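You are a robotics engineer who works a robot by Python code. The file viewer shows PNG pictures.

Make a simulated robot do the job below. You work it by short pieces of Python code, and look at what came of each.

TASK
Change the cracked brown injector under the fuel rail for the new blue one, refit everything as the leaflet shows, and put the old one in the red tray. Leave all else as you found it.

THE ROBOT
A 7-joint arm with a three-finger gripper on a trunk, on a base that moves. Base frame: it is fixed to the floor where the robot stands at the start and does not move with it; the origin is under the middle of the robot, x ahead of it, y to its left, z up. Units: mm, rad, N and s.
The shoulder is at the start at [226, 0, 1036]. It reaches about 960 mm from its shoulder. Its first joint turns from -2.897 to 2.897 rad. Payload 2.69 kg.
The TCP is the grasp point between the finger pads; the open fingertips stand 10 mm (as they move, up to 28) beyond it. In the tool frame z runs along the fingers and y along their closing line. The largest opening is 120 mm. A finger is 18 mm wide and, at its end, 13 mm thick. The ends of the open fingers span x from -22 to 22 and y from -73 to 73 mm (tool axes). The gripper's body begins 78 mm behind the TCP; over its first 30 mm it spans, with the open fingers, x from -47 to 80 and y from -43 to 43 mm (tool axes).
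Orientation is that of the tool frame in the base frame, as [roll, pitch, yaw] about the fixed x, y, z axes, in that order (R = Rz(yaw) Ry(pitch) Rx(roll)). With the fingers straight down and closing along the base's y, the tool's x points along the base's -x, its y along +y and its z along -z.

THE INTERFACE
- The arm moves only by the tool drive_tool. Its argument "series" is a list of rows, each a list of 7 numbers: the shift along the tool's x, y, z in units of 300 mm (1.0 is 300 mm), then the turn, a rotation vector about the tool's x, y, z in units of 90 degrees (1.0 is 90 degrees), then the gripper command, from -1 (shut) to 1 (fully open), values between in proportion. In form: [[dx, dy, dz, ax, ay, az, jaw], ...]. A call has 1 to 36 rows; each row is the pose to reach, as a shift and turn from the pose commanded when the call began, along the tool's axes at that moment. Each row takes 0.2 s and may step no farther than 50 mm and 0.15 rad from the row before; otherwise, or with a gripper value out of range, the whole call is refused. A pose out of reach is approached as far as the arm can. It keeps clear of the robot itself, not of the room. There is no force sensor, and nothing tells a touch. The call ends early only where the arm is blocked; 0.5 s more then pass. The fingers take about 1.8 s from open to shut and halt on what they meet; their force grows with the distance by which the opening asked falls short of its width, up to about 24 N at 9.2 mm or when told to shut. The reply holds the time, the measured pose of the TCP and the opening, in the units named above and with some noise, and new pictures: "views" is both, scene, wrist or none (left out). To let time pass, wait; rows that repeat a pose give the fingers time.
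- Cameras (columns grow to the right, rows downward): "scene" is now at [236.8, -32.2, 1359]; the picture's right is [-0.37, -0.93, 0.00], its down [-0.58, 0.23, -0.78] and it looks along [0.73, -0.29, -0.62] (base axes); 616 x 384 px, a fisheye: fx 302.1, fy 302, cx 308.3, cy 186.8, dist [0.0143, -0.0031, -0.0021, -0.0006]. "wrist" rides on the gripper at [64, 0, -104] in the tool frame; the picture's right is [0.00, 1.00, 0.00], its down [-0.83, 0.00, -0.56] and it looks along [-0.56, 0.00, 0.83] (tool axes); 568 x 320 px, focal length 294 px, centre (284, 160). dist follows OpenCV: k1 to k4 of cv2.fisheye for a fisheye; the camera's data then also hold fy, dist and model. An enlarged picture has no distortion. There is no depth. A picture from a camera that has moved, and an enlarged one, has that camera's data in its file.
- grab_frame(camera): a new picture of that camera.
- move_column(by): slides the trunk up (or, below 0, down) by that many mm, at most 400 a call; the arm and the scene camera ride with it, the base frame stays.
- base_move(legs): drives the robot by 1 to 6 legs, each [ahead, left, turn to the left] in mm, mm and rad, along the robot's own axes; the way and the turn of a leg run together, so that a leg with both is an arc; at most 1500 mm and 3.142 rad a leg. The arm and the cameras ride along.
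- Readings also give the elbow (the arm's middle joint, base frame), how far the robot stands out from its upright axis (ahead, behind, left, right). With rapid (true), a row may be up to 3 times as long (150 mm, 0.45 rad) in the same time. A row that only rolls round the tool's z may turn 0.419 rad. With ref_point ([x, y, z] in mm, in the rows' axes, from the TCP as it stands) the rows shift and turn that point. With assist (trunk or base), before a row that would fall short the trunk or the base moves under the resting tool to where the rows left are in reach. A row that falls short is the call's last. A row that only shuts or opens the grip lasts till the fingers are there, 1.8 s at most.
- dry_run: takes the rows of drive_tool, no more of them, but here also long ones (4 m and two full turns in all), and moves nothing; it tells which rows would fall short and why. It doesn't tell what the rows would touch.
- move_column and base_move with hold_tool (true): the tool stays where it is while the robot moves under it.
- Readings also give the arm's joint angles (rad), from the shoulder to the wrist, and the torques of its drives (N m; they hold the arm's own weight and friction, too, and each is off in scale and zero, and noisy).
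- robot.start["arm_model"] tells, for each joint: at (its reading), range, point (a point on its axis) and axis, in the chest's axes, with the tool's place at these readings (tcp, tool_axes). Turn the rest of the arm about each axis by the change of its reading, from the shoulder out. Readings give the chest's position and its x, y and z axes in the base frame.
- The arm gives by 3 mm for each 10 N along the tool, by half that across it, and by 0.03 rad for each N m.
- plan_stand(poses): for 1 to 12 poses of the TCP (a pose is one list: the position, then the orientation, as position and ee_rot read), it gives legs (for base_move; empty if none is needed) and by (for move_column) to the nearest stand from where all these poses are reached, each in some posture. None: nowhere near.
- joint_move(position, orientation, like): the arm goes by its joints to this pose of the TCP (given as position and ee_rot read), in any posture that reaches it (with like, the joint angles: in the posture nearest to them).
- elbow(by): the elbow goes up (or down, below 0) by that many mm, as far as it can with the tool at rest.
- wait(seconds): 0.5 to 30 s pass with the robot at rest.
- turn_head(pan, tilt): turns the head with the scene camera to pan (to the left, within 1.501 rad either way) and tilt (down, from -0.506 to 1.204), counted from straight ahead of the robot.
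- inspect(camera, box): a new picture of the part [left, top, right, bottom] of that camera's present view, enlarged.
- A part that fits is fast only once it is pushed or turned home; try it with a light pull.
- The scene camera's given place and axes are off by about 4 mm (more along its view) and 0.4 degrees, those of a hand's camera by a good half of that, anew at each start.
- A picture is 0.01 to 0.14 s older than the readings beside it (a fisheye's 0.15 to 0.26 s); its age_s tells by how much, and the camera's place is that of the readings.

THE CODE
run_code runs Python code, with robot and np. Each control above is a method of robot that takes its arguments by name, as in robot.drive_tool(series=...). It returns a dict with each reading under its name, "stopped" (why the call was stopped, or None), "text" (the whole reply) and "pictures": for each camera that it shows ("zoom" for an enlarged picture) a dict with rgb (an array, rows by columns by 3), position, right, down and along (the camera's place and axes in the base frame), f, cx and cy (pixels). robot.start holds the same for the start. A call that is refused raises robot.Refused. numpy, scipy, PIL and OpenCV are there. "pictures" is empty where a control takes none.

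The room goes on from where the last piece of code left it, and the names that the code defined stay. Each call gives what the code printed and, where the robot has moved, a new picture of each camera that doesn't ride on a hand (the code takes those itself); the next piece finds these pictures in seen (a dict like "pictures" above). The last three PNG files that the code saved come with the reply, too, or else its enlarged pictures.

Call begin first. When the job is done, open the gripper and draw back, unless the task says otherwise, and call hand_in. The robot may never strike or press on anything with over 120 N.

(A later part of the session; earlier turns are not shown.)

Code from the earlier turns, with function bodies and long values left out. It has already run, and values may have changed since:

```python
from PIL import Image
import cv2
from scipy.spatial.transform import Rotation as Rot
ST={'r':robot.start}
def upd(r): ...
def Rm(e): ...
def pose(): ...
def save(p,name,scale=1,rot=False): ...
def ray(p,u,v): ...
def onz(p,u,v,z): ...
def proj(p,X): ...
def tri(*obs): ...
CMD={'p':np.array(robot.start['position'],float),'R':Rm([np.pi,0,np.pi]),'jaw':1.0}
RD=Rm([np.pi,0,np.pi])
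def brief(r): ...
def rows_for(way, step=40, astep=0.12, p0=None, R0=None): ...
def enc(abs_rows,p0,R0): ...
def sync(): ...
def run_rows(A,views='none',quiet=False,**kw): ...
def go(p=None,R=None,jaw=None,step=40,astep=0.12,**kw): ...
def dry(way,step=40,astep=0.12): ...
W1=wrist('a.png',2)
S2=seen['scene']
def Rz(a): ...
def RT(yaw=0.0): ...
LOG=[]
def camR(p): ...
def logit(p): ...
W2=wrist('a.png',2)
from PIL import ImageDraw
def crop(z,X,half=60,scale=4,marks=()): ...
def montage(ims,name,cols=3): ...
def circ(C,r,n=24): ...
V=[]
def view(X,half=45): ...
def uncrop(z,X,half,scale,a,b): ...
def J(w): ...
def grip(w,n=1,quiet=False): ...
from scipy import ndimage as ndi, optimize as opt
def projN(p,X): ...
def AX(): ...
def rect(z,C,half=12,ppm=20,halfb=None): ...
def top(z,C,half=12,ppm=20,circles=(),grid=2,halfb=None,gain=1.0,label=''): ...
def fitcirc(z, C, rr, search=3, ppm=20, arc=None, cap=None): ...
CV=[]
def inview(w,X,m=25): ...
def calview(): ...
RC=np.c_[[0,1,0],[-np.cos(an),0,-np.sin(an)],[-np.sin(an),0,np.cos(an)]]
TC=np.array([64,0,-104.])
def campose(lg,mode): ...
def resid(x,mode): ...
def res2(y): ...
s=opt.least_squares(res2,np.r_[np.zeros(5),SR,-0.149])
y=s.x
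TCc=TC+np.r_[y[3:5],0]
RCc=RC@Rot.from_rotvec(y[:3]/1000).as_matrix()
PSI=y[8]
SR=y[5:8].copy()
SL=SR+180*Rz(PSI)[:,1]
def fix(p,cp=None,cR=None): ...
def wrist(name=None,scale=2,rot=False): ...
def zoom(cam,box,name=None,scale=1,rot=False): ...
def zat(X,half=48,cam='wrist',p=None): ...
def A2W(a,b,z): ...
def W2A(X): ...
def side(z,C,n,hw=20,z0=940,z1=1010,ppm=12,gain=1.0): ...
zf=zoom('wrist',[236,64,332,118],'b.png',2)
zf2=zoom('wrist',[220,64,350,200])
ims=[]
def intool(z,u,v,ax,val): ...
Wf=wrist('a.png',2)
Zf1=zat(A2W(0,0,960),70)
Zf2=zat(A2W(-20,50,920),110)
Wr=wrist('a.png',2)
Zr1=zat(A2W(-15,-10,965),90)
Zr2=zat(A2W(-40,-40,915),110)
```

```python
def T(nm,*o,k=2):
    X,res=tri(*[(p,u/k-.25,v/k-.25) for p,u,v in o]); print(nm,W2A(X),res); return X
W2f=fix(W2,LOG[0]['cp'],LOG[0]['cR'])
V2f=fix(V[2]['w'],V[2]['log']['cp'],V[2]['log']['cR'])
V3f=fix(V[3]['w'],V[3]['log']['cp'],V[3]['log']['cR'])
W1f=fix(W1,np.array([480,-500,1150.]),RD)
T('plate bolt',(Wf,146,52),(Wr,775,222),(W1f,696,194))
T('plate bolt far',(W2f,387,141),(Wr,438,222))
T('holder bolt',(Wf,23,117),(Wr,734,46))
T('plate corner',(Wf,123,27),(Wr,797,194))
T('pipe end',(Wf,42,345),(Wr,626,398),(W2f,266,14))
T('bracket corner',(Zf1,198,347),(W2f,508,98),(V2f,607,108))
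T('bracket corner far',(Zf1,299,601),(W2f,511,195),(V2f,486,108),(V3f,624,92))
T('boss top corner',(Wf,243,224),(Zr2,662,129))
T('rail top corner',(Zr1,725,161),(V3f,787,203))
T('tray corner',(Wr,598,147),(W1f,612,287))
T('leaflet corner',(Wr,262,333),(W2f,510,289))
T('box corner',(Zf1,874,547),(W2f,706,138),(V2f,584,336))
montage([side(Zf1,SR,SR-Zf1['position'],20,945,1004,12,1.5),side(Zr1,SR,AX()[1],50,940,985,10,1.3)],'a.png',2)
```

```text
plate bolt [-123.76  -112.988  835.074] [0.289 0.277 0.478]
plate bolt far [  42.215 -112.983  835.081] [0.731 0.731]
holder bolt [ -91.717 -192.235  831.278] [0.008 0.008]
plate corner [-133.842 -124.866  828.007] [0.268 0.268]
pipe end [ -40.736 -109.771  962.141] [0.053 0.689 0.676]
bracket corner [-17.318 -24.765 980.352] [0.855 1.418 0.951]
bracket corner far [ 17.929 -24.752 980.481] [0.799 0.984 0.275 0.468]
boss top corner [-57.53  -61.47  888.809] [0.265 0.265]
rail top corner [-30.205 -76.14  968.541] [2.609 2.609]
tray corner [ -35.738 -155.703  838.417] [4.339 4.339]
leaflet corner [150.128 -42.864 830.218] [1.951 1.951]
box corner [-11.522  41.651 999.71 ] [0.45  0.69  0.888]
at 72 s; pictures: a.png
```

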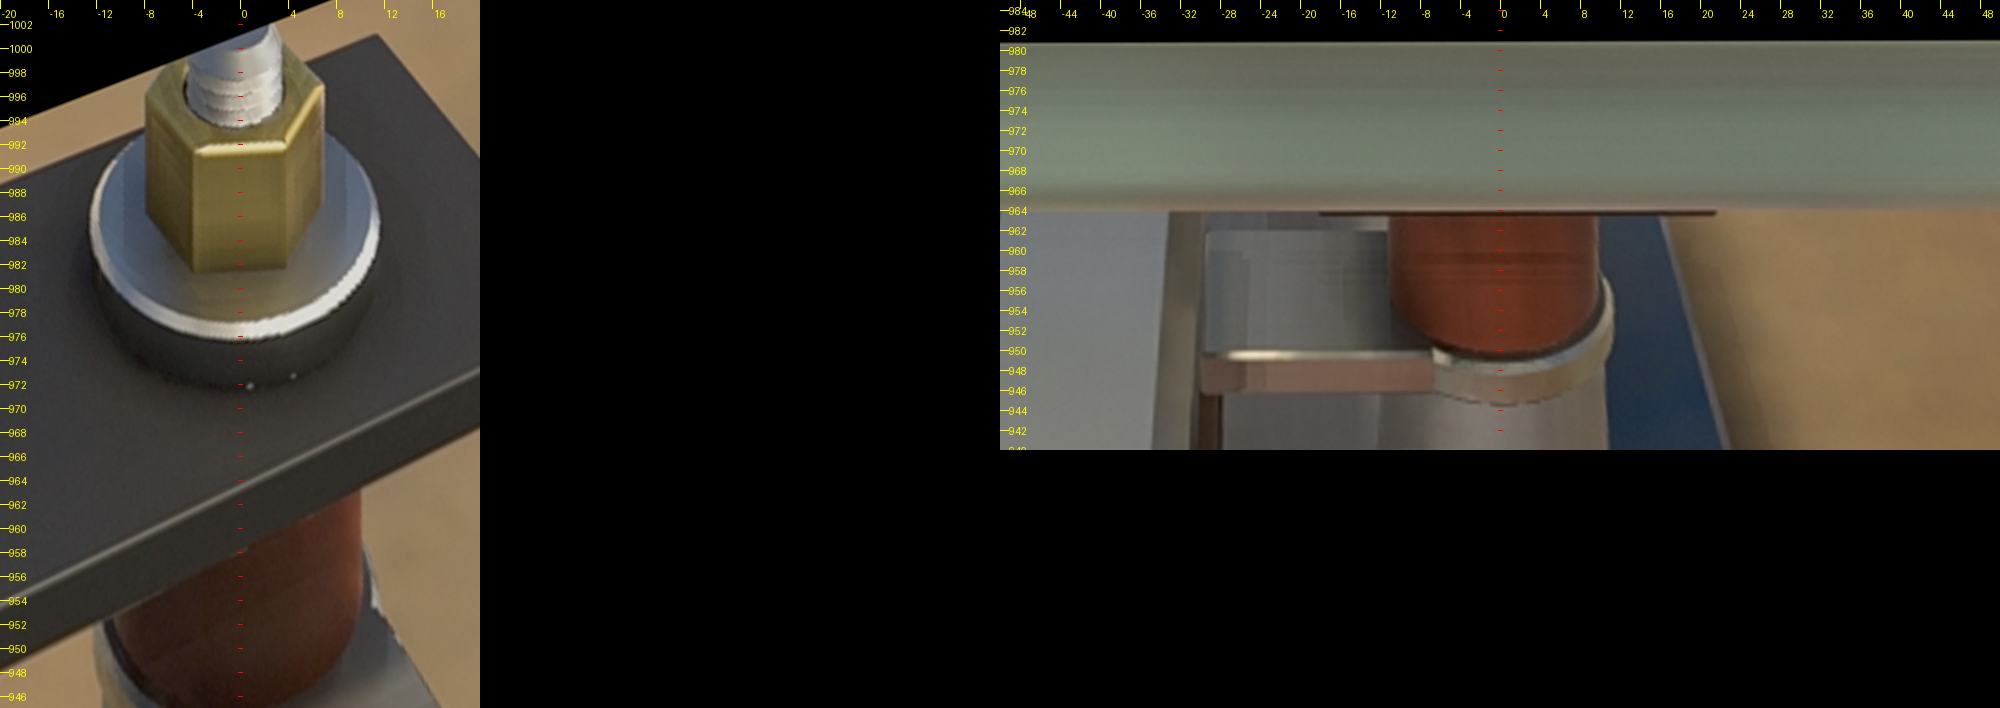

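```python
def settle(t=0.5): return upd(robot.wait(seconds=t))
def studmeas(S,search=2.5,half=48):
    z=zat(S,half); c,r,s=fitcirc(z,S,(2.85,3.05),search=search); return z,c,r,s
go(A2W(-20,-170,1070),quiet=True)
go(A2W(0,0,1070),RT(np.radians(5)),quiet=True); grip(30,quiet=True)
go(A2W(0,0,1040),quiet=True); settle()
z,c,r,s=studmeas(SR); print(W2A(c),r,s); i1=top(z,A2W(0,0,996),14,18)
go(A2W(0,0,1015.5),step=10); settle()
z,c,r,s=studmeas(SR); print(W2A(c),r,s); i2=top(z,A2W(0,0,996),14,18)
montage([i1,i2],'a.png')
zz=zat(A2W(0,0,992),90); save(zz,'b.png',2)
```

```text
[  -0.025    0.55  1001.627] 2.95 3.2009871404280625
t 79.3 pos [721.8, -311.5, 1015.5] rot [3.141, 0.001, 3.079] w 29.7 stop None
   q [-0.115, 1.937, 1.471, 1.258, 1.246, 1.77, 2.009] tq [-0.23, 22.36, -7.3, -3.87, 0.19, -0.14, 0.0] elb [561.9, 4.6, 1168.5] chest [126.3, 0.2, 1035.8]
[   0.2      0.375 1001.627] 2.975 3.1045620598386052
at 80 s; pictures: scene, a.png, b.png
```

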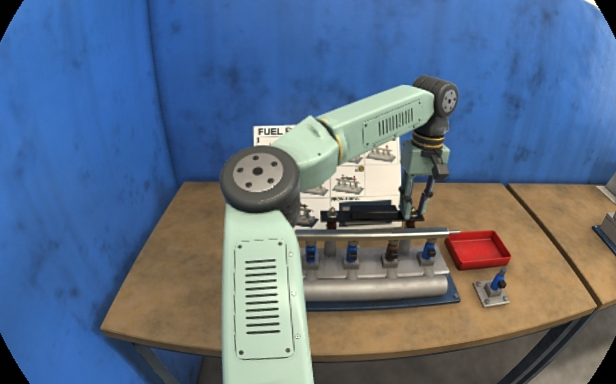

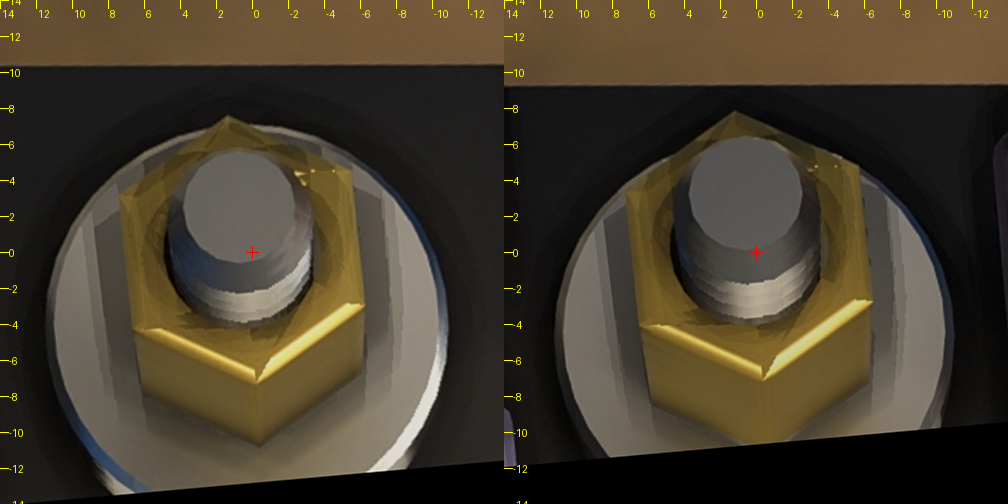

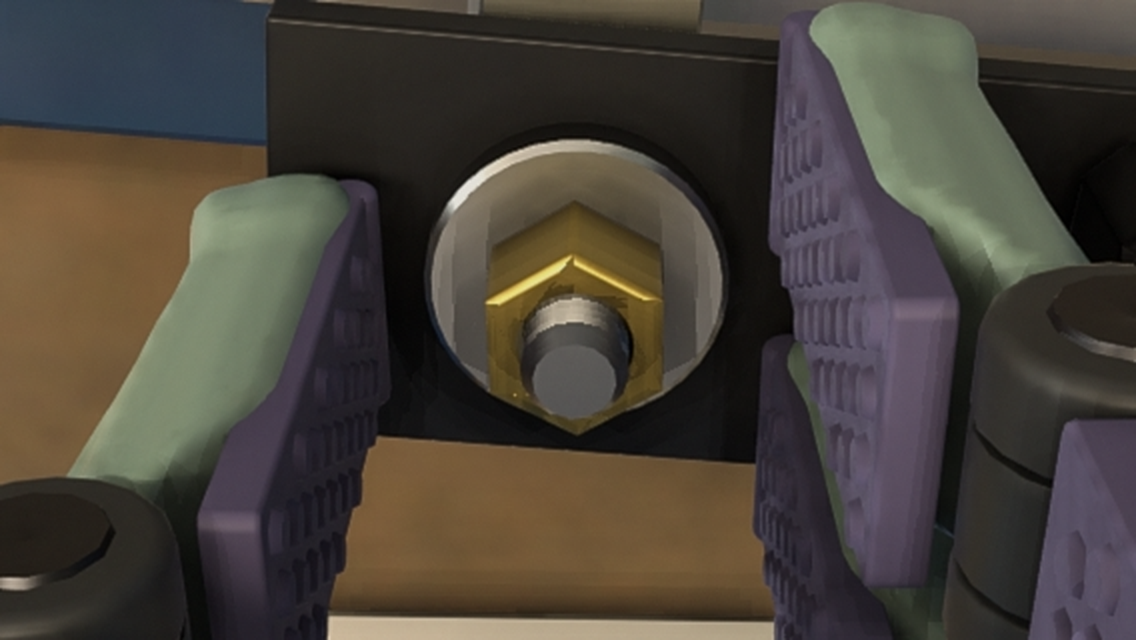

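```python
def snap(X,half=48): 
    return zat(X,half)
def im2(z,s=1): 
    im=Image.fromarray(z['rgb']); return im if s==1 else im.resize((int(im.width*s),int(im.height*s)),Image.LANCZOS)
BOX=[232,88,328,142]
grip(0); settle(); z1=zoom('wrist',BOX); print(ST['r']['grip_width'])
go(A2W(0,0,1017.5),step=1); settle(); z2=zoom('wrist',BOX); brief(ST['r'])
for z in (z1,z2):
    c,r,s=fitcirc(z,SR,(2.85,3.05),search=2.5); print(W2A(c),r,s)
montage([im2(z1,1.5),im2(z2,1.5)],'a.png')
```

```text
t 80.8 pos [721.7, -311.9, 1015.8] rot [-3.14, 0.001, 3.079] w 11.8 stop None
   q [-0.115, 1.937, 1.47, 1.26, 1.246, 1.77, 2.007] tq [-0.74, 21.8, -7.48, -4.09, 0.24, 0.27, 0.06] elb [561.9, 4.6, 1168.5] chest [126.3, 0.1, 1035.8]
11.8
t 81.9 pos [721.8, -312.0, 1015.8] rot [-3.14, -0.001, 3.079] w 11.8 stop None
   q [-0.113, 1.937, 1.47, 1.258, 1.244, 1.77, 2.009] tq [-0.6, 25.22, -8.33, -5.71, 0.47, 0.0, -0.01] elb [564.7, 2.6, 1167.8] chest [126.5, 0.1, 1035.7]
t 82.4 pos [721.8, -312.0, 1015.8] rot [-3.14, -0.001, 3.079] w 11.8 stop None
   q [-0.113, 1.937, 1.47, 1.258, 1.244, 1.772, 2.009] tq [-0.35, 25.02, -8.28, -5.12, 0.6, -0.33, -0.13] elb [564.7, 2.6, 1167.8] chest [126.5, 0.1, 1035.7]
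[   0.25     0.775 1001.627] 3.0250000000000004 2.9092150400269876
[   1.3      0.9   1001.627] 3.075 2.901770508190799
at 82 s; pictures: scene, a.png
```

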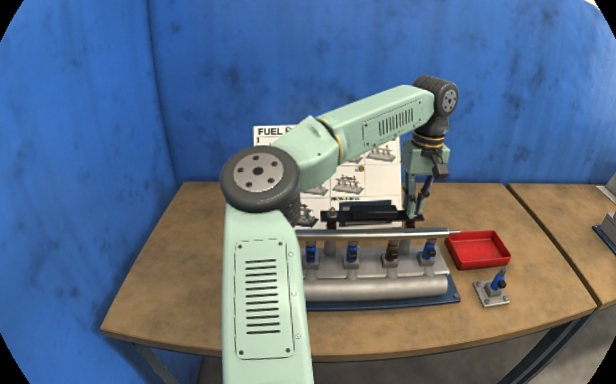

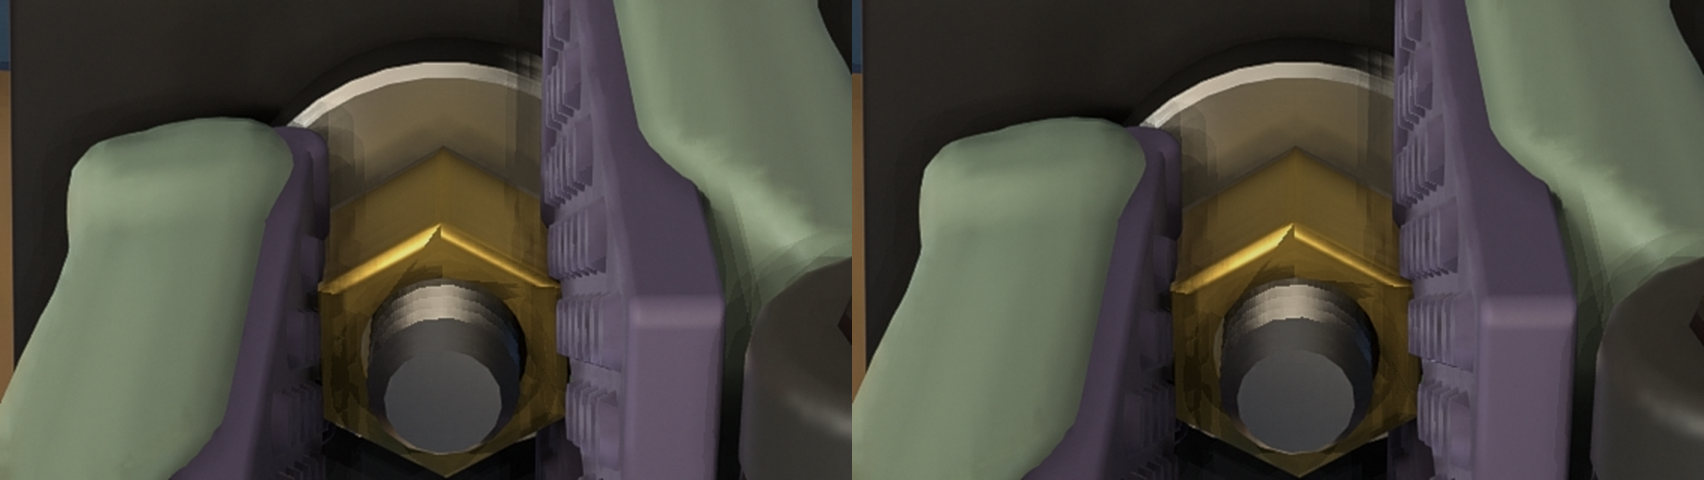

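```python
go(A2W(0,0,1015.8),quiet=True)
ims=[]
for yaw in (20,65,125):
    go(None,RT(np.radians(yaw)),astep=0.15); settle(); z=zoom('wrist',BOX); ims.append(im2(z))
    c,r,s=fitcirc(z,SR,(2.85,3.1),search=2.5); print(W2A(c),r,s)
montage(ims,'a.png')
```

```text
t 83.8 pos [721.9, -312.0, 1015.8] rot [-3.14, 0.0, -2.945] w 11.8 stop None
   q [-0.117, 1.951, 1.489, 1.26, 1.227, 1.756, 1.754] tq [-1.37, 22.16, -7.12, -4.32, 0.39, 0.45, -0.15] elb [559.9, 3.0, 1173.6] chest [126.3, -0.0, 1035.8]
[   0.075    0.875 1001.627] 3.0 2.83790992220517
t 85.8 pos [722.3, -311.8, 1016.0] rot [-3.138, -0.001, -2.156] w 11.8 stop None
   q [-0.12, 2.0, 1.553, 1.262, 1.166, 1.709, 0.983] tq [-0.41, 21.98, -6.7, -3.48, -0.51, 0.44, -0.16] elb [554.9, 3.5, 1185.6] chest [126.5, 0.1, 1035.8]
[  -0.625    0.55  1001.627] 2.975 3.203169876491381
t 88.0 pos [723.0, -309.9, 1016.3] rot [-3.141, 0.0, -1.11] w 11.8 stop None
   q [-0.117, 2.014, 1.574, 1.255, 1.145, 1.702, -0.054] tq [0.23, 21.96, -7.12, -5.44, -0.12, -0.09, -0.1] elb [555.0, 3.4, 1191.2] chest [126.3, 0.2, 1035.7]
[  -0.775   -0.425 1001.627] 2.975 3.0675187011436975
at 88 s; pictures: scene, a.png
```

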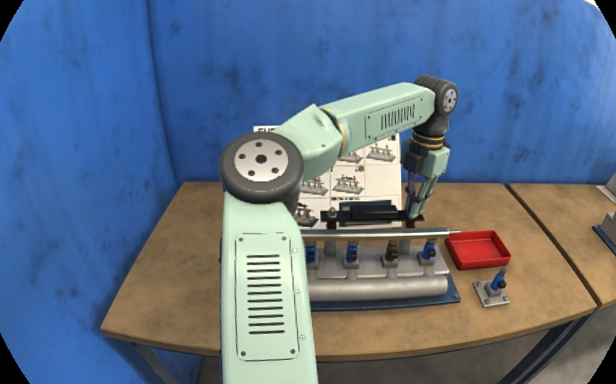

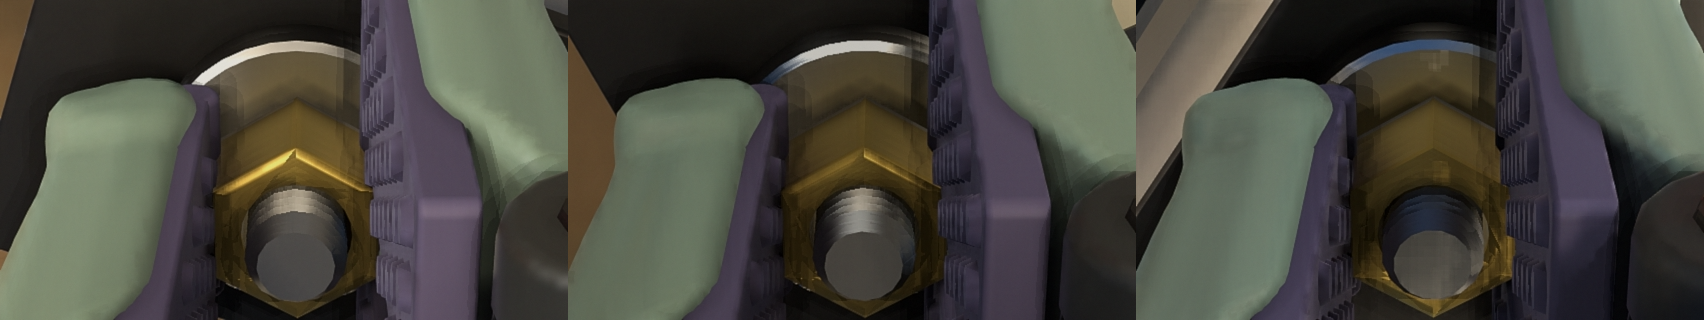

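```python
def studrel(z,S,x0=None):
    # stud top in the tool frame, on the ray through its fitted centre, at tool x = x0
    c,r,s=fitcirc(z,S,(2.8,3.2),search=3); u,v=projN(z,c)[0]
    if x0 is None: return z['cR'].T@(c-z['cp']),s
    return intool(z,u,v,0,x0),s
t0,_=studrel(z1,SR); print(t0); X0=t0[0]
print(studrel(z,SR,X0))
ims=[]
for yaw,zz in ((185,1016.3),(245,1016.6)):
    go(A2W(0,0,zz),RT(np.radians(yaw)),astep=0.15); settle(); z=zoom('wrist',BOX); ims.append(im2(z))
    print(studrel(z,SR,X0))
print(ST['r']['text'])
montage(ims,'a.png')
```

```text
[-0.317  0.75  13.873]
(array([-0.317,  0.875, 14.581]), np.float64(3.0675187011436975))
t 90.4 pos [722.5, -309.7, 1016.6] rot [-3.14, 0.001, -0.059] w 11.8 stop None
   q [-0.115, 1.991, 1.545, 1.255, 1.176, 1.724, -1.115] tq [1.12, 21.77, -7.1, -5.32, -0.1, -0.92, -0.07] elb [557.2, 4.1, 1183.5] chest [126.3, 0.4, 1036.0]
(array([-0.317,  0.802, 14.711]), np.float64(3.413466764197087))
t 92.6 pos [722.4, -311.1, 1016.5] rot [-3.14, -0.002, 0.988] w 11.8 stop None
   q [-0.119, 2.03, 1.593, 1.26, 1.127, 1.688, -2.152] tq [-0.41, 23.49, -7.71, -6.05, 0.35, -0.53, -0.03] elb [551.9, 1.0, 1194.7] chest [126.4, -0.5, 1037.2]
(array([-0.317,  0.887, 15.101]), np.float64(6.002601374532089))
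clock: 93.1
position: [722.4, -311.1, 1016.5]
ee_rot: [-3.14, -0.002, 0.986]
grip_width: 11.8
joint angles: [-0.119, 2.03, 1.593, 1.262, 1.127, 1.688, -2.15]
joint torques: [-0.43, 23.45, -7.15, -6.61, 0.57, -0.39, 0.01]
elbow: [551.9, 1.0, 1194.7]
trunk travel left (down, up): [-613.0, 0.0]
robot x, y, heading: [1.1, 1.0, -0.002]
stands out: [779.0, 306.0, 306.0, 359.0]
chest position: [126.4, -0.5, 1037.2]
chest axes: [[1.0, 0.0, -0.0002], [0.0, 1.0, 0.0001], [0.0002, -0.0001, 1.0]]
head pan, tilt: [-0.15, 0.55]
at 93 s; pictures: scene, a.png
```

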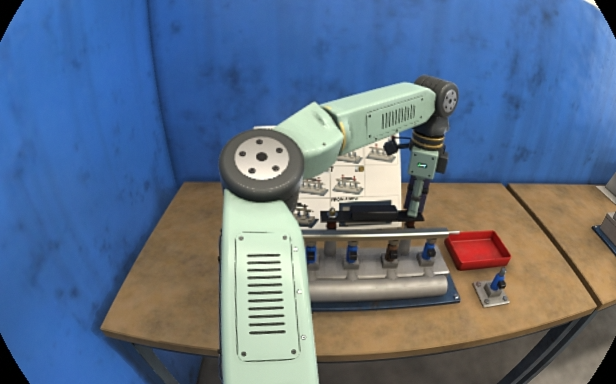

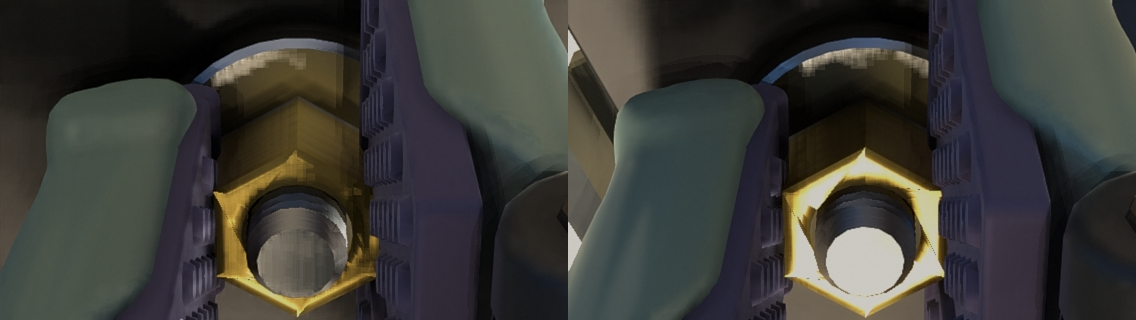

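```python
import time
NT=np.array([-0.25,0.8,0])
def npose(S,yaw,z,off=NT):
    R=RT(np.radians(yaw)); return np.r_[S[:2],z]-R@off,R
def twist(S,y0,y1,z0,z1,off=NT,quiet=True):
    n=int(np.ceil(abs(np.radians(y1-y0))/0.145)); A=[]
    for i in range(1,n+1):
        p,R=npose(S,y0+(y1-y0)*i/n,z0+(z1-z0)*i/n,off); A.append((p,R,CMD['jaw']))
    return run_rows(A,quiet=quiet)
def roll(y0,y1):
    n=int(np.ceil(abs(np.radians(y1-y0))/0.4)); 
    return run_rows([(CMD['p'],RT(np.radians(y0+(y1-y0)*i/n)),CMD['jaw']) for i in range(1,n+1)],quiet=True)
t0=time.time()
twist(SR,245,275,1016.6,1016.9); settle()
grip(24,quiet=True); settle(); z=zoom('wrist',BOX); ims=[im2(z)]
roll(275,-25)
go(*npose(SR,-25,1016.6),quiet=True); settle(); z=zoom('wrist',BOX); ims.append(im2(z))
grip(0); settle(); z=zoom('wrist',BOX); ims.append(im2(z)); t,_=studrel(z,SR); print(t); X0=t[0]
twist(SR,-25,275,1016.6,1017.9); settle(); brief(ST['r']); z=zoom('wrist',BOX); ims.append(im2(z)); print(studrel(z,SR,X0))
go(*npose(SR,275,1019.9),quiet=True); settle(); brief(ST['r']); z=zoom('wrist',BOX); ims.append(im2(z)); print(studrel(z,SR,X0))
go(*npose(SR,275,1017.9),quiet=True)
montage(ims,'a.png'); print(time.time()-t0)
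```

```text
t 101.0 pos [722.4, -310.4, 1018.5] rot [3.141, 0.002, 2.556] w 12.1 stop None
   q [-0.096, 1.845, 1.34, 1.258, 1.372, 1.866, 2.505] tq [0.59, 22.29, -7.61, -1.56, -0.1, -0.52, -0.02] elb [571.7, -1.1, 1140.5] chest [126.1, -0.6, 1035.7]
[-0.15   0.836 14.973]
t 110.1 pos [720.5, -312.3, 1018.8] rot [-3.139, 0.0, 1.508] w 12.1 stop None
   q [-0.119, 2.04, 1.606, 1.257, 1.11, 1.681, -2.665] tq [-0.61, 22.12, -6.8, -4.88, 0.37, -0.06, -0.06] elb [548.6, 1.8, 1198.5] chest [125.6, 1.2, 1037.8]
(array([-0.15 ,  0.876, 16.074]), np.float64(4.2915289399267795))
t 110.9 pos [720.5, -312.3, 1018.8] rot [-3.139, 0.0, 1.508] w 12.1 stop None
   q [-0.119, 2.042, 1.606, 1.258, 1.11, 1.681, -2.663] tq [-0.51, 25.22, -8.43, -6.59, 0.56, -0.48, -0.06] elb [548.6, 1.8, 1198.5] chest [125.8, 1.1, 1037.7]
(array([-0.15 ,  0.876, 16.096]), np.float64(4.2179595447383385))
38.628937005996704
at 111 s; pictures: scene, a.png
```

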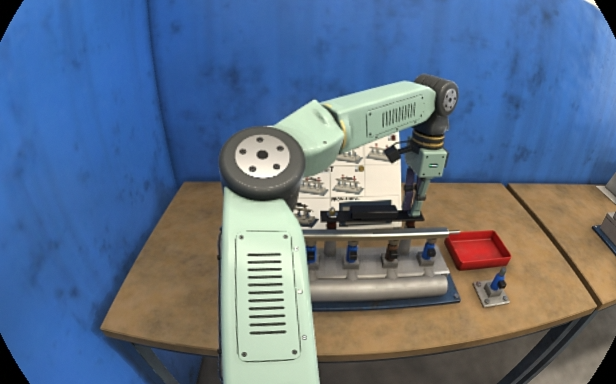

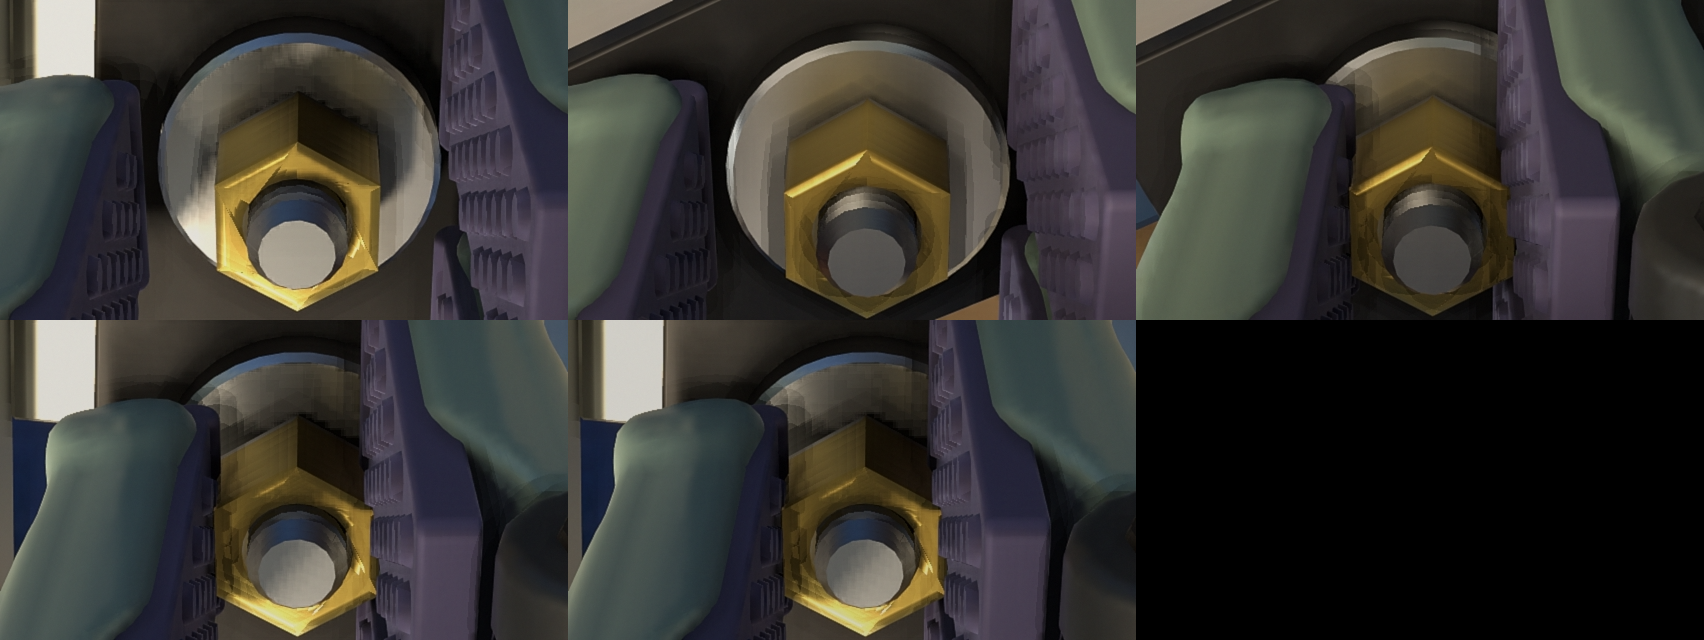

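```python
PITCH=1.25
NUT={'R':dict(S=SR,ang=570.0,y0=-25,y1=275)}
ZN=1015.0
def nz(n): return ZN+PITCH*n['ang']/360
def tq(n=3):
    return np.mean([settle()['joint torques'] for i in range(n)],0)
def shift(za,zb,box=(200,10,350,80)):
    a=cv2.cvtColor(za['rgb'],cv2.COLOR_RGB2GRAY).astype(np.float32);b=cv2.cvtColor(zb['rgb'],cv2.COLOR_RGB2GRAY).astype(np.float32)
    l,t,r,bo=box; best=[]
    for d in range(-20,21):
        A=a[20:75,l:r]; B=b[20+d:75+d,l:r]; best.append(np.abs(A-B).mean())
    return int(np.argmin(best))-20
def unstroke(n,ims):
    S=n['S'];y0,y1=n['y0'],n['y1']
    grip(24,quiet=True); roll(y1,y0); go(*npose(S,y0,nz(n)),quiet=True); settle()
    r=grip(0,quiet=True); settle(); w=ST['r']['grip_width']
    if not 10.5<w<13.2: print('odd width',w); return 'odd'
    z0=nz(n); n['ang']+=y1-y0
    r=twist(S,y0,y1,z0,nz(n)+0.2)
    if r['stopped']: return 'stop'
    a=tq(2); za=zoom('wrist',BOX); pa=ST['r']['position']
    go(*npose(S,y1,nz(n)+2.2),quiet=True); b=tq(2); zb=zoom('wrist',BOX); pb=ST['r']['position']
    sh=shift(za,zb); print('ang',n['ang'],'w',w,ST['r']['grip_width'],'dtq',(b-a)[[1,3]],'shift',sh,pa,pb,studrel(za,S,-0.2))
    ims+= [im2(za),im2(zb)]
    if abs(sh)>=5: return 'free'
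    go(*npose(S,y1,nz(n)),quiet=True)
    return None
ims=[]
for i in range(3):
    st=unstroke(NUT['R'],ims)
    if st: break
print(st); montage(ims,'a.png',2)
```

```text
ang 870.0 w 12.0 12.0 dtq [ 1.195 -0.565] shift 0 [721.4, -310.4, 1019.1] [721.4, -310.4, 1019.1] (array([-0.2  ,  0.817, 16.262]), np.float64(4.580579905384529))
ang 1170.0 w 11.7 11.7 dtq [ 2.095 -1.57 ] shift 0 [722.4, -309.6, 1019.5] [722.5, -309.7, 1019.6] (array([-0.2  ,  0.86 , 17.104]), np.float64(4.923767129011065))
ang 1470.0 w 12.1 12.1 dtq [ 0.415 -0.085] shift -9 [721.6, -310.1, 1020.1] [721.3, -310.7, 1023.1] (array([-0.2  ,  0.683, 17.413]), np.float64(5.720337949579959))
free
at 166 s; pictures: scene, a.png
```

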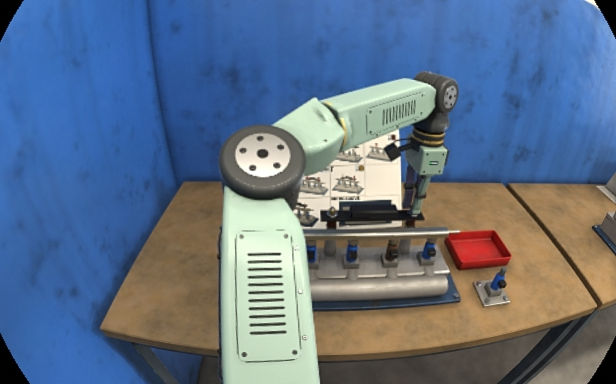

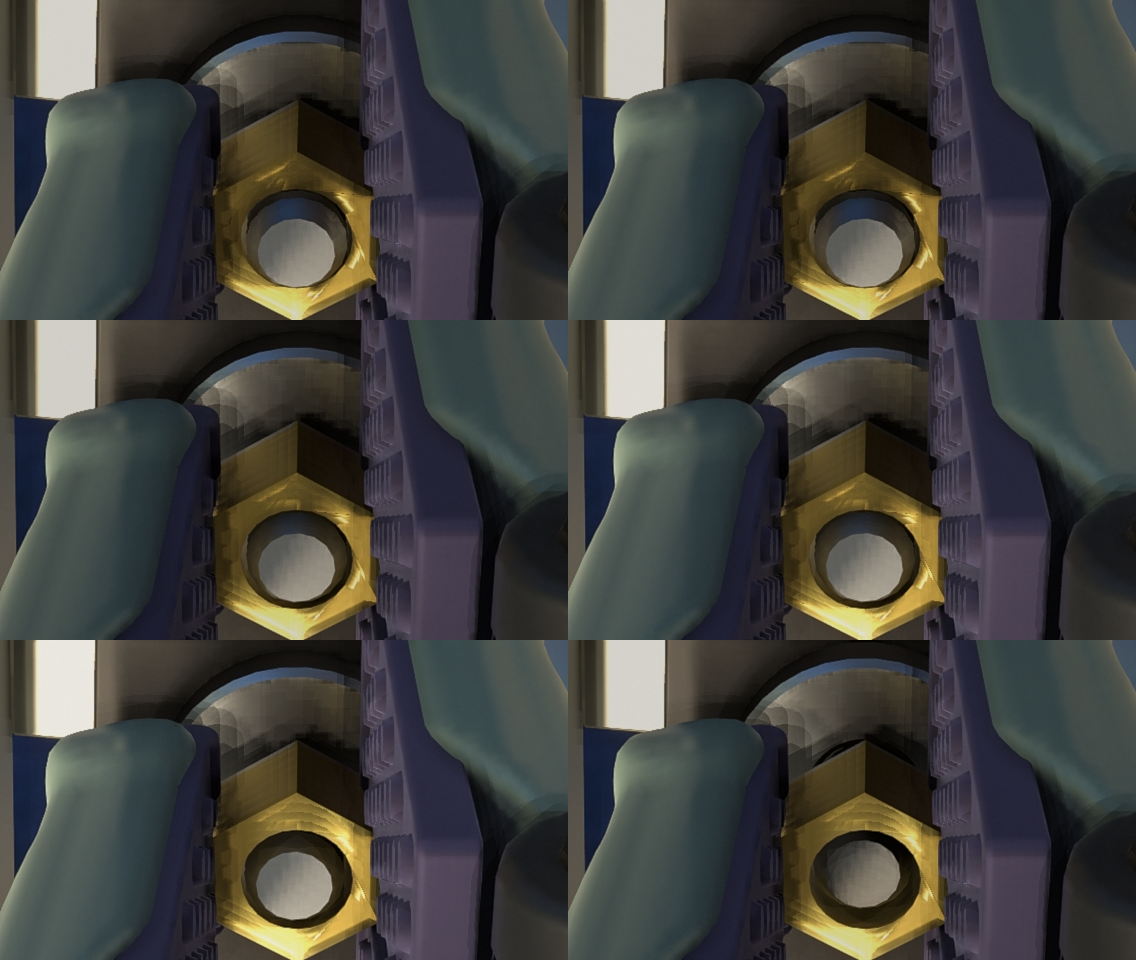

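```python
go(*npose(SR,275,1034),step=3); settle(); za=zoom('wrist',BOX)
go(*npose(SR,275,1070),step=10); roll(275,0); settle(); zb=zoom('wrist',BOX); ZNUT_R=zb
montage([im2(za,1.5),im2(zb,1.5)],'a.png')
for nm,uv in dict(fl=(100,328),bl=(185,182),front=(300,358),fr=(596,308),br=(508,184),leafl=(256,233)).items():
    X=onz(S2,*uv,822); print(nm,X,W2A(X))
```

```text
t 166.9 pos [721.4, -309.1, 1034.8] rot [3.141, 0.001, 1.507] w 12.1 stop None
   q [-0.112, 2.063, 1.595, 1.229, 1.096, 1.707, -2.651] tq [-0.12, 21.15, -6.96, -5.61, 0.13, -0.1, -0.03] elb [544.6, -0.8, 1205.9] chest [126.0, 0.6, 1034.4]
t 168.5 pos [721.7, -309.2, 1070.8] rot [-3.141, 0.002, 1.507] w 12.1 stop None
   q [-0.08, 2.101, 1.581, 1.141, 1.075, 1.772, -2.616] tq [0.04, 21.63, -6.17, -6.19, 0.29, -0.19, 0.08] elb [541.1, -10.3, 1217.0] chest [126.0, 0.6, 1034.4]
fl [593.019 411.038 822.   ] [-233.822  694.343  822.   ]
bl [1230.994  306.321  822.   ] [412.631 685.652 822.   ]
front [513.072 -38.215 822.   ] [-246.081  238.196  822.   ]
fr [ 391.475 -821.789  822.   ] [-249.815 -554.748  822.   ]
br [1025.61  -963.522  822.   ] [ 398.345 -600.614  822.   ]
leafl [903.692  35.257 822.   ] [129.272 368.934 822.   ]
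at 172 s; pictures: scene, a.png
```

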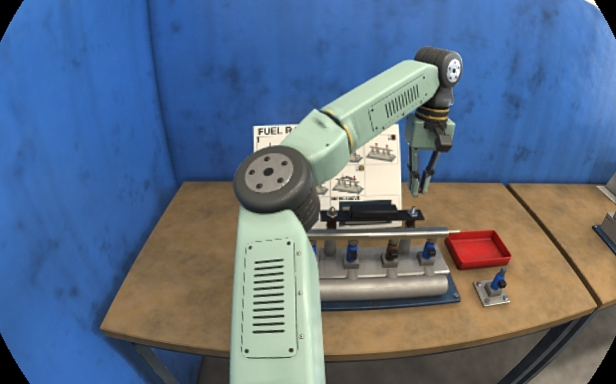

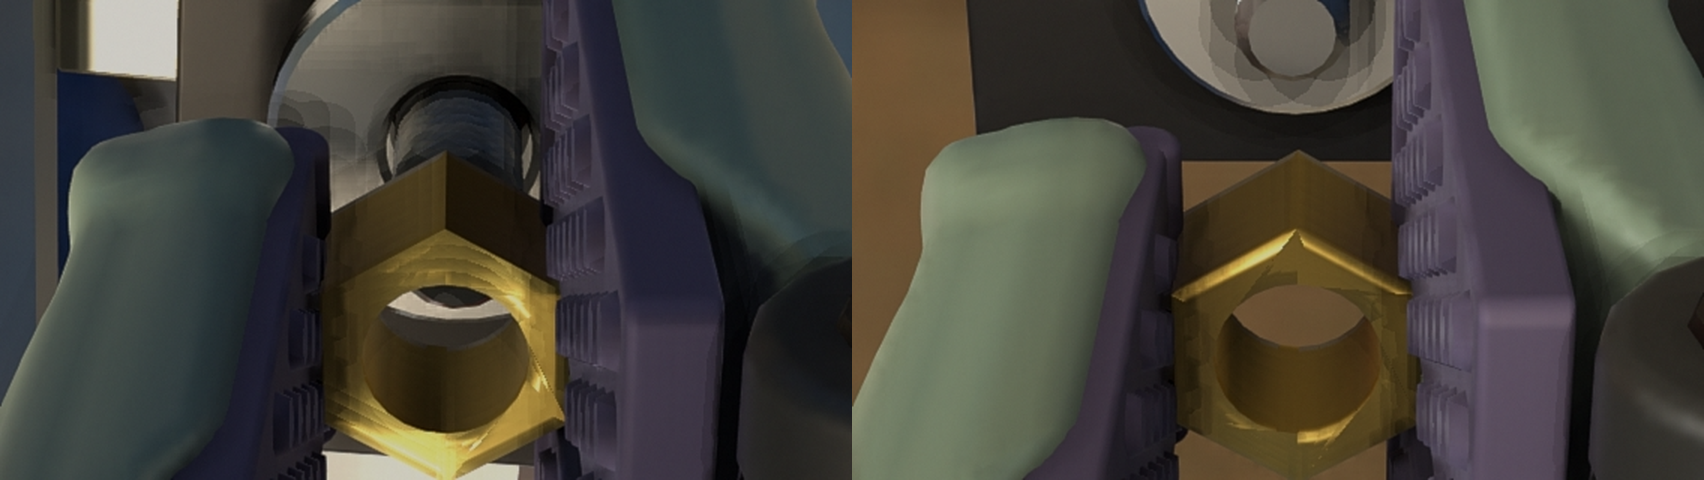

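```python
PARK=dict(nR=(-60,370),nL=(-60,440),wR=(-120,370),wL=(-120,440),sR=(-180,370),sL=(-180,440))
dry([(A2W(-60,370,1070),None,None),(A2W(-60,370,850),None,None),(A2W(-180,440,850),None,None),(A2W(30,450,860),RT(np.pi/2),None),(A2W(-195,90,860),RT(np.pi/2),None)])
go(A2W(-60,370,1070),quiet=True); go(A2W(-60,370,940)); settle(); wa=wrist()
go(A2W(-100,400,900)); settle(); wb=wrist()
go(A2W(-60,370,880)); settle(); wc=wrist()
montage([im2(wa),im2(wb),im2(wc)],'a.png',2)
```

```text
every row is in reach
t 176.1 pos [716.7, 63.9, 939.9] rot [-3.14, -0.003, 2.995] w 12.1 stop None
   q [-1.026, 1.752, 1.367, 1.756, 1.349, 1.737, 2.522] tq [-0.09, 18.25, -8.12, -2.42, 0.24, -0.28, -0.03] elb [438.2, 285.9, 1108.4] chest [125.9, 1.0, 1036.8]
t 177.4 pos [681.1, 98.8, 900.3] rot [-3.14, -0.001, 2.995] w 12.1 stop None
   q [-1.175, 1.689, 1.4, 1.897, 1.4, 1.695, 2.543] tq [0.27, 18.69, -7.63, -2.5, 0.05, -0.06, -0.06] elb [393.8, 317.5, 1086.3] chest [126.1, 1.0, 1036.7]
t 178.7 pos [717.4, 64.0, 881.1] rot [3.141, -0.003, 2.995] w 12.1 stop None
   q [-1.037, 1.676, 1.454, 1.803, 1.438, 1.663, 2.51] tq [-0.26, 18.32, -8.62, -1.91, 0.23, -0.19, -0.1] elb [439.4, 291.7, 1077.4] chest [126.0, 1.0, 1036.7]
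at 179 s; pictures: scene, a.png
```

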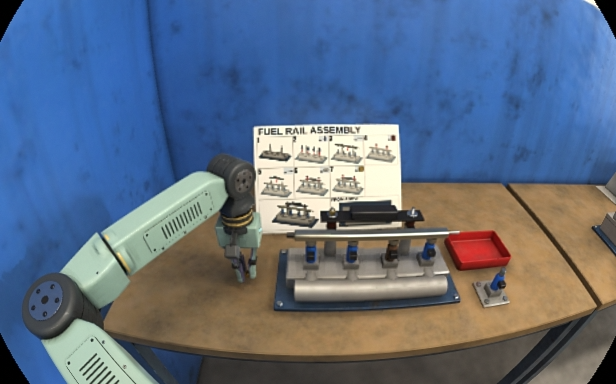

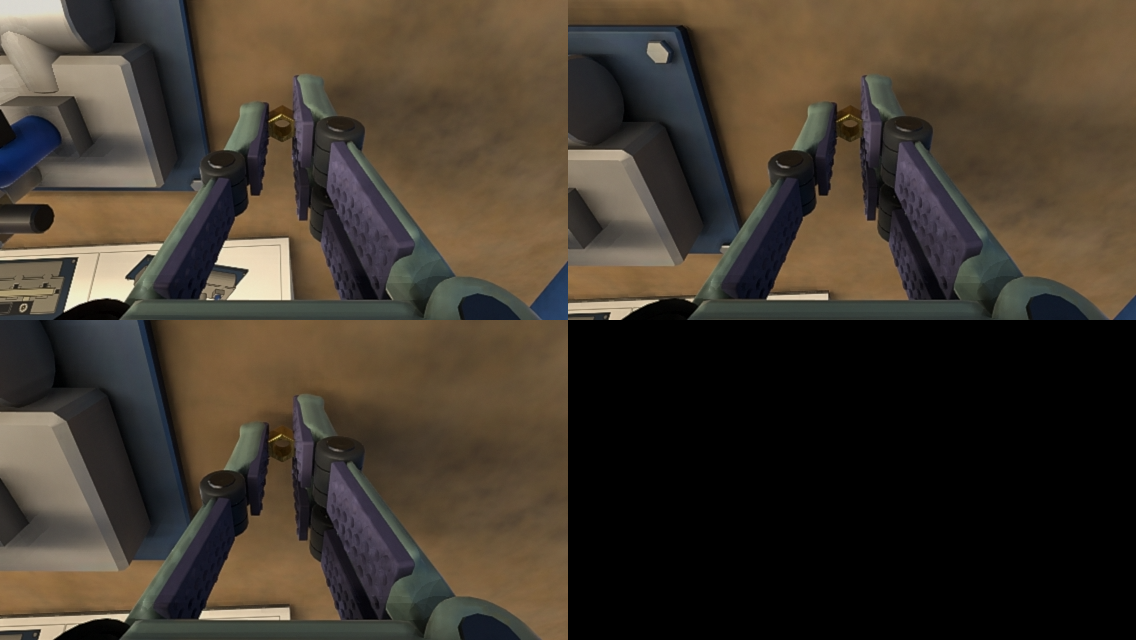

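```python
def force(r=None,t=None):
    return t
def descend(z_end,step=1.0,thr=1.6,verbose=True,n=2):
    # lower until the shoulder torque drops (touch); returns True on touch
    base=None;hist=[]
    while CMD['p'][2]>z_end+1e-6:
        p=CMD['p'].copy(); p[2]=max(z_end,p[2]-step); r=go(p,quiet=True)
        if r['stopped']: return True
        t=tq(n); s=t[1]-t[3]*0.7-t[2]*0.3
        if verbose: print(round(p[2],1),ST['r']['position'],t[1:6],round(s,2))
        if len(hist)>=2 and s<np.median(hist)-thr: return True
        hist.append(s)
    return False
go(A2W(-60,370,858),step=8,quiet=True)
print(descend(846))
z=zoom('wrist',BOX); save(z,'a.png',1.5)
```

```text
857.0 [718.1, 64.2, 857.4] [19.08  -8.335 -1.74   0.185 -0.115] 22.8
856.0 [718.0, 64.1, 856.7] [18.825 -8.195 -1.58   0.16  -0.12 ] 22.39
855.0 [717.9, 63.6, 855.9] [18.76  -8.4   -1.59   0.125 -0.14 ] 22.39
854.0 [716.9, 65.3, 854.3] [18.825 -8.25  -1.5    0.19  -0.165] 22.35
853.0 [718.6, 64.4, 854.3] [18.99  -8.24  -1.395  0.185 -0.08 ] 22.44
852.0 [717.9, 64.2, 851.4] [18.875 -8.205 -1.435  0.18  -0.14 ] 22.34
851.0 [718.5, 65.1, 852.3] [18.66  -8.16  -1.415  0.145 -0.135] 22.1
850.0 [717.1, 64.7, 850.8] [19.08  -8.465 -1.66   0.18  -0.11 ] 22.78
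849.0 [717.7, 65.2, 849.1] [18.975 -8.455 -1.36   0.14  -0.15 ] 22.46
848.0 [716.8, 63.4, 848.3] [18.85  -8.35  -1.41   0.14  -0.085] 22.34
847.0 [718.6, 63.7, 848.4] [18.875 -8.195 -1.45   0.145 -0.13 ] 22.35
846.0 [718.6, 63.7, 848.4] [17.86  -7.685 -1.275  0.155 -0.165] 21.06
False
at 198 s; pictures: scene, a.png
```

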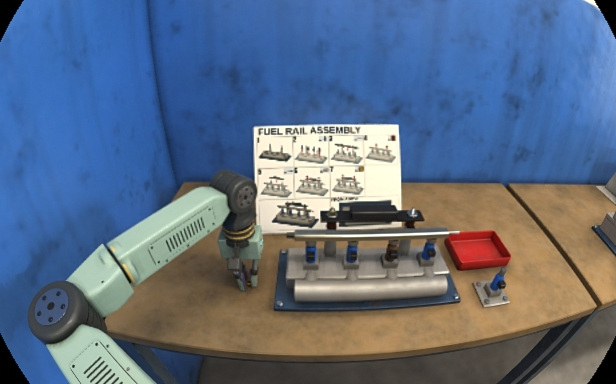

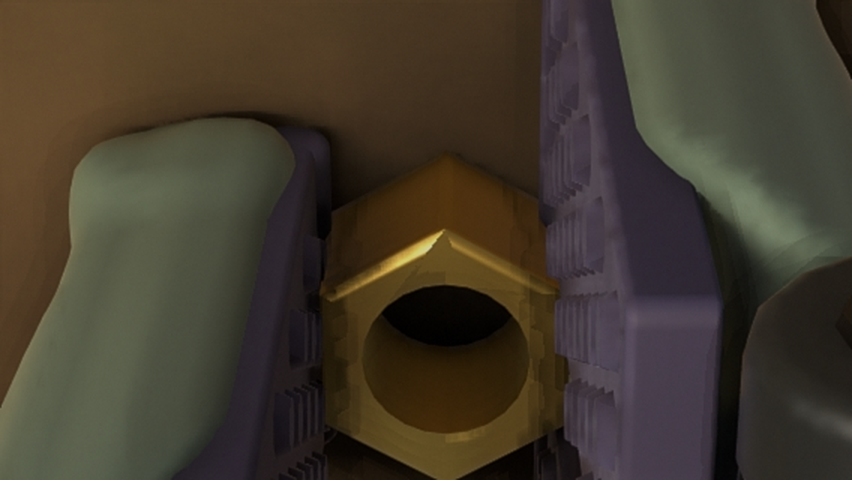

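```python
ZB=817.5
go(A2W(-60,370,846.6),quiet=True); grip(26,quiet=True); settle(); za=zoom('wrist',BOX)
go(A2W(-60,370,880),step=10,quiet=True); settle(); zb=zat(A2W(-60,370,ZB+10))
go(A2W(-60,370,1060),quiet=True); go(A2W(0,180,1060),quiet=True); go(A2W(0,180,1030),step=15); settle()
z,c,r,s=studmeas(SL); print(W2A(c),r,s); print(ST['r']['text'])
montage([im2(za),im2(zb),top(z,A2W(0,180,996),14,18)],'a.png')
```

```text
t 204.9 pos [748.6, -133.0, 1031.6] rot [3.14, -0.001, 2.995] w 25.6 stop None
   q [-0.536, 1.939, 1.374, 1.449, 1.22, 1.799, 2.297] tq [-0.45, 19.9, -7.86, -3.89, 0.12, -0.23, -0.1] elb [530.0, 141.3, 1173.1] chest [126.1, 1.0, 1036.6]
[  -0.175  180.125 1001.627] 2.95 3.1881892906498908
clock: 205.4
position: [748.4, -133.1, 1032.0]
ee_rot: [3.14, 0.0, 2.993]
grip_width: 25.6
joint angles: [-0.536, 1.939, 1.372, 1.449, 1.22, 1.799, 2.297]
joint torques: [-0.16, 20.75, -8.0, -4.44, 0.17, -0.14, -0.04]
elbow: [530.0, 141.3, 1173.1]
trunk travel left (down, up): [-613.0, 0.0]
robot x, y, heading: [1.1, 1.0, -0.002]
stands out: [799.0, 306.0, 306.0, 306.0]
chest position: [126.0, 1.0, 1036.6]
chest axes: [[1.0, 0.0, 0.0], [0.0, 1.0, 0.0], [0.0, 0.0, 1.0]]
head pan, tilt: [-0.15, 0.55]
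at 205 s; pictures: scene, a.png
```

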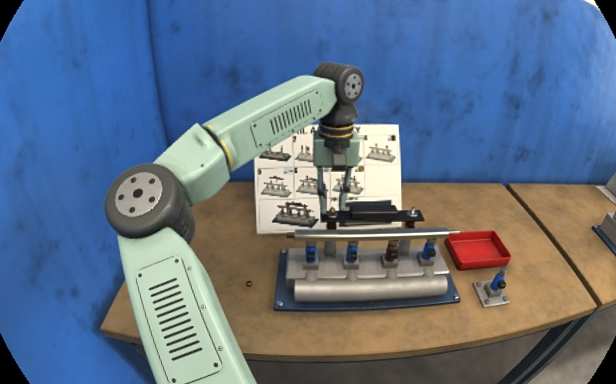

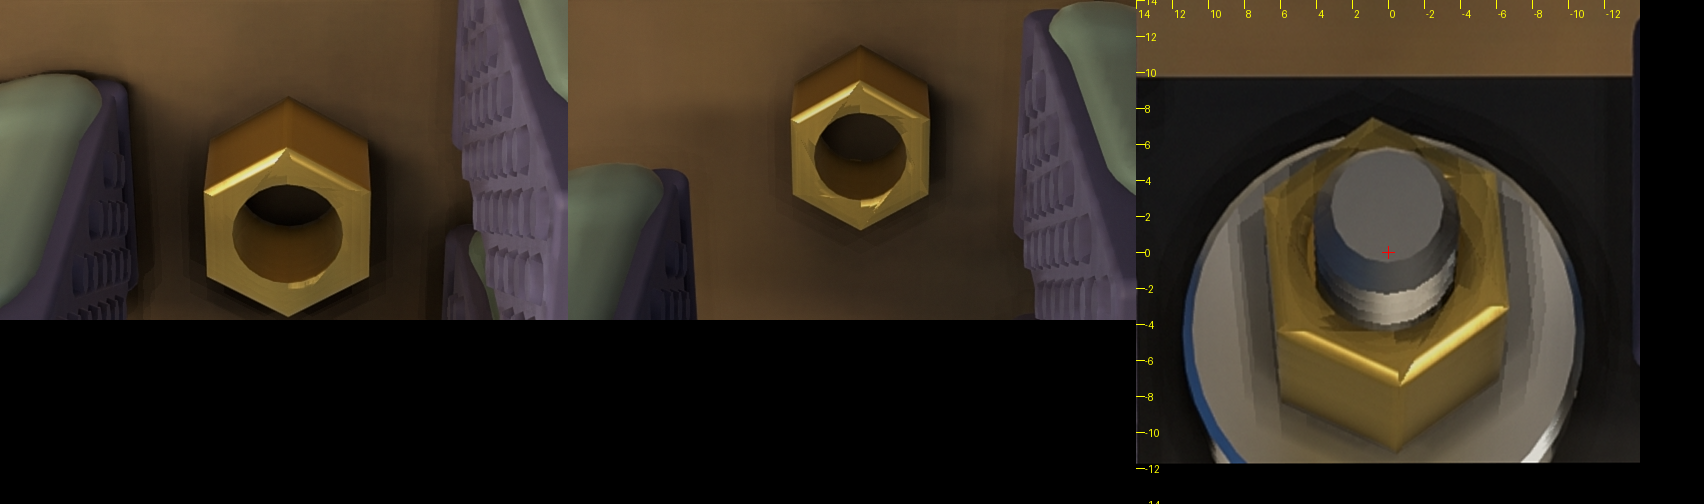

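```python
NUT['L']=dict(S=SL,ang=0.0,y0=-24.5,y1=275.5); n=NUT['L']
go(*npose(SL,5.5,ZN+0.3),step=8,quiet=True); settle(); grip(0); settle(); ims=[im2(zoom('wrist',BOX))]
n['ang']=270; r=twist(SL,5.5,275.5,ZN+0.3,nz(n)+0.3); settle(); ims.append(im2(zoom('wrist',BOX)))
st=None
for i in range(4):
    st=unstroke(n,ims)
    if st: break
print(st); montage(ims,'a.png',2)
```

```text
t 207.7 pos [747.2, -132.8, 1016.2] rot [-3.141, 0.0, 3.091] w 12.1 stop None
   q [-0.545, 1.927, 1.393, 1.477, 1.225, 1.77, 2.192] tq [-0.4, 19.83, -7.55, -4.49, 0.24, 0.18, -0.11] elb [532.6, 144.7, 1167.5] chest [126.0, 0.9, 1036.6]
ang 570.0 w 11.9 11.9 dtq [ 1.455 -3.13 ] shift 0 [746.2, -132.4, 1017.1] [746.3, -132.3, 1017.1] (array([-0.2  ,  0.892, 15.256]), np.float64(4.303359436420398))
ang 870.0 w 12.0 12.0 dtq [ 1.77 -1.73] shift 0 [747.3, -132.6, 1019.2] [747.3, -132.5, 1019.2] (array([-0.2  ,  0.896, 16.388]), np.float64(4.752345679429467))
ang 1170.0 w 11.9 11.9 dtq [ 2.04  -1.295] shift 0 [748.3, -133.1, 1018.6] [748.3, -133.1, 1018.6] (array([-0.2  ,  0.858, 17.103]), np.float64(5.3483214637520495))
ang 1470.0 w 12.0 12.0 dtq [0.335 0.035] shift -9 [748.6, -132.3, 1021.2] [748.0, -133.6, 1023.5] (array([-0.2  ,  0.644, 18.419]), np.float64(5.825562928627123))
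free
at 287 s; pictures: scene, a.png
```

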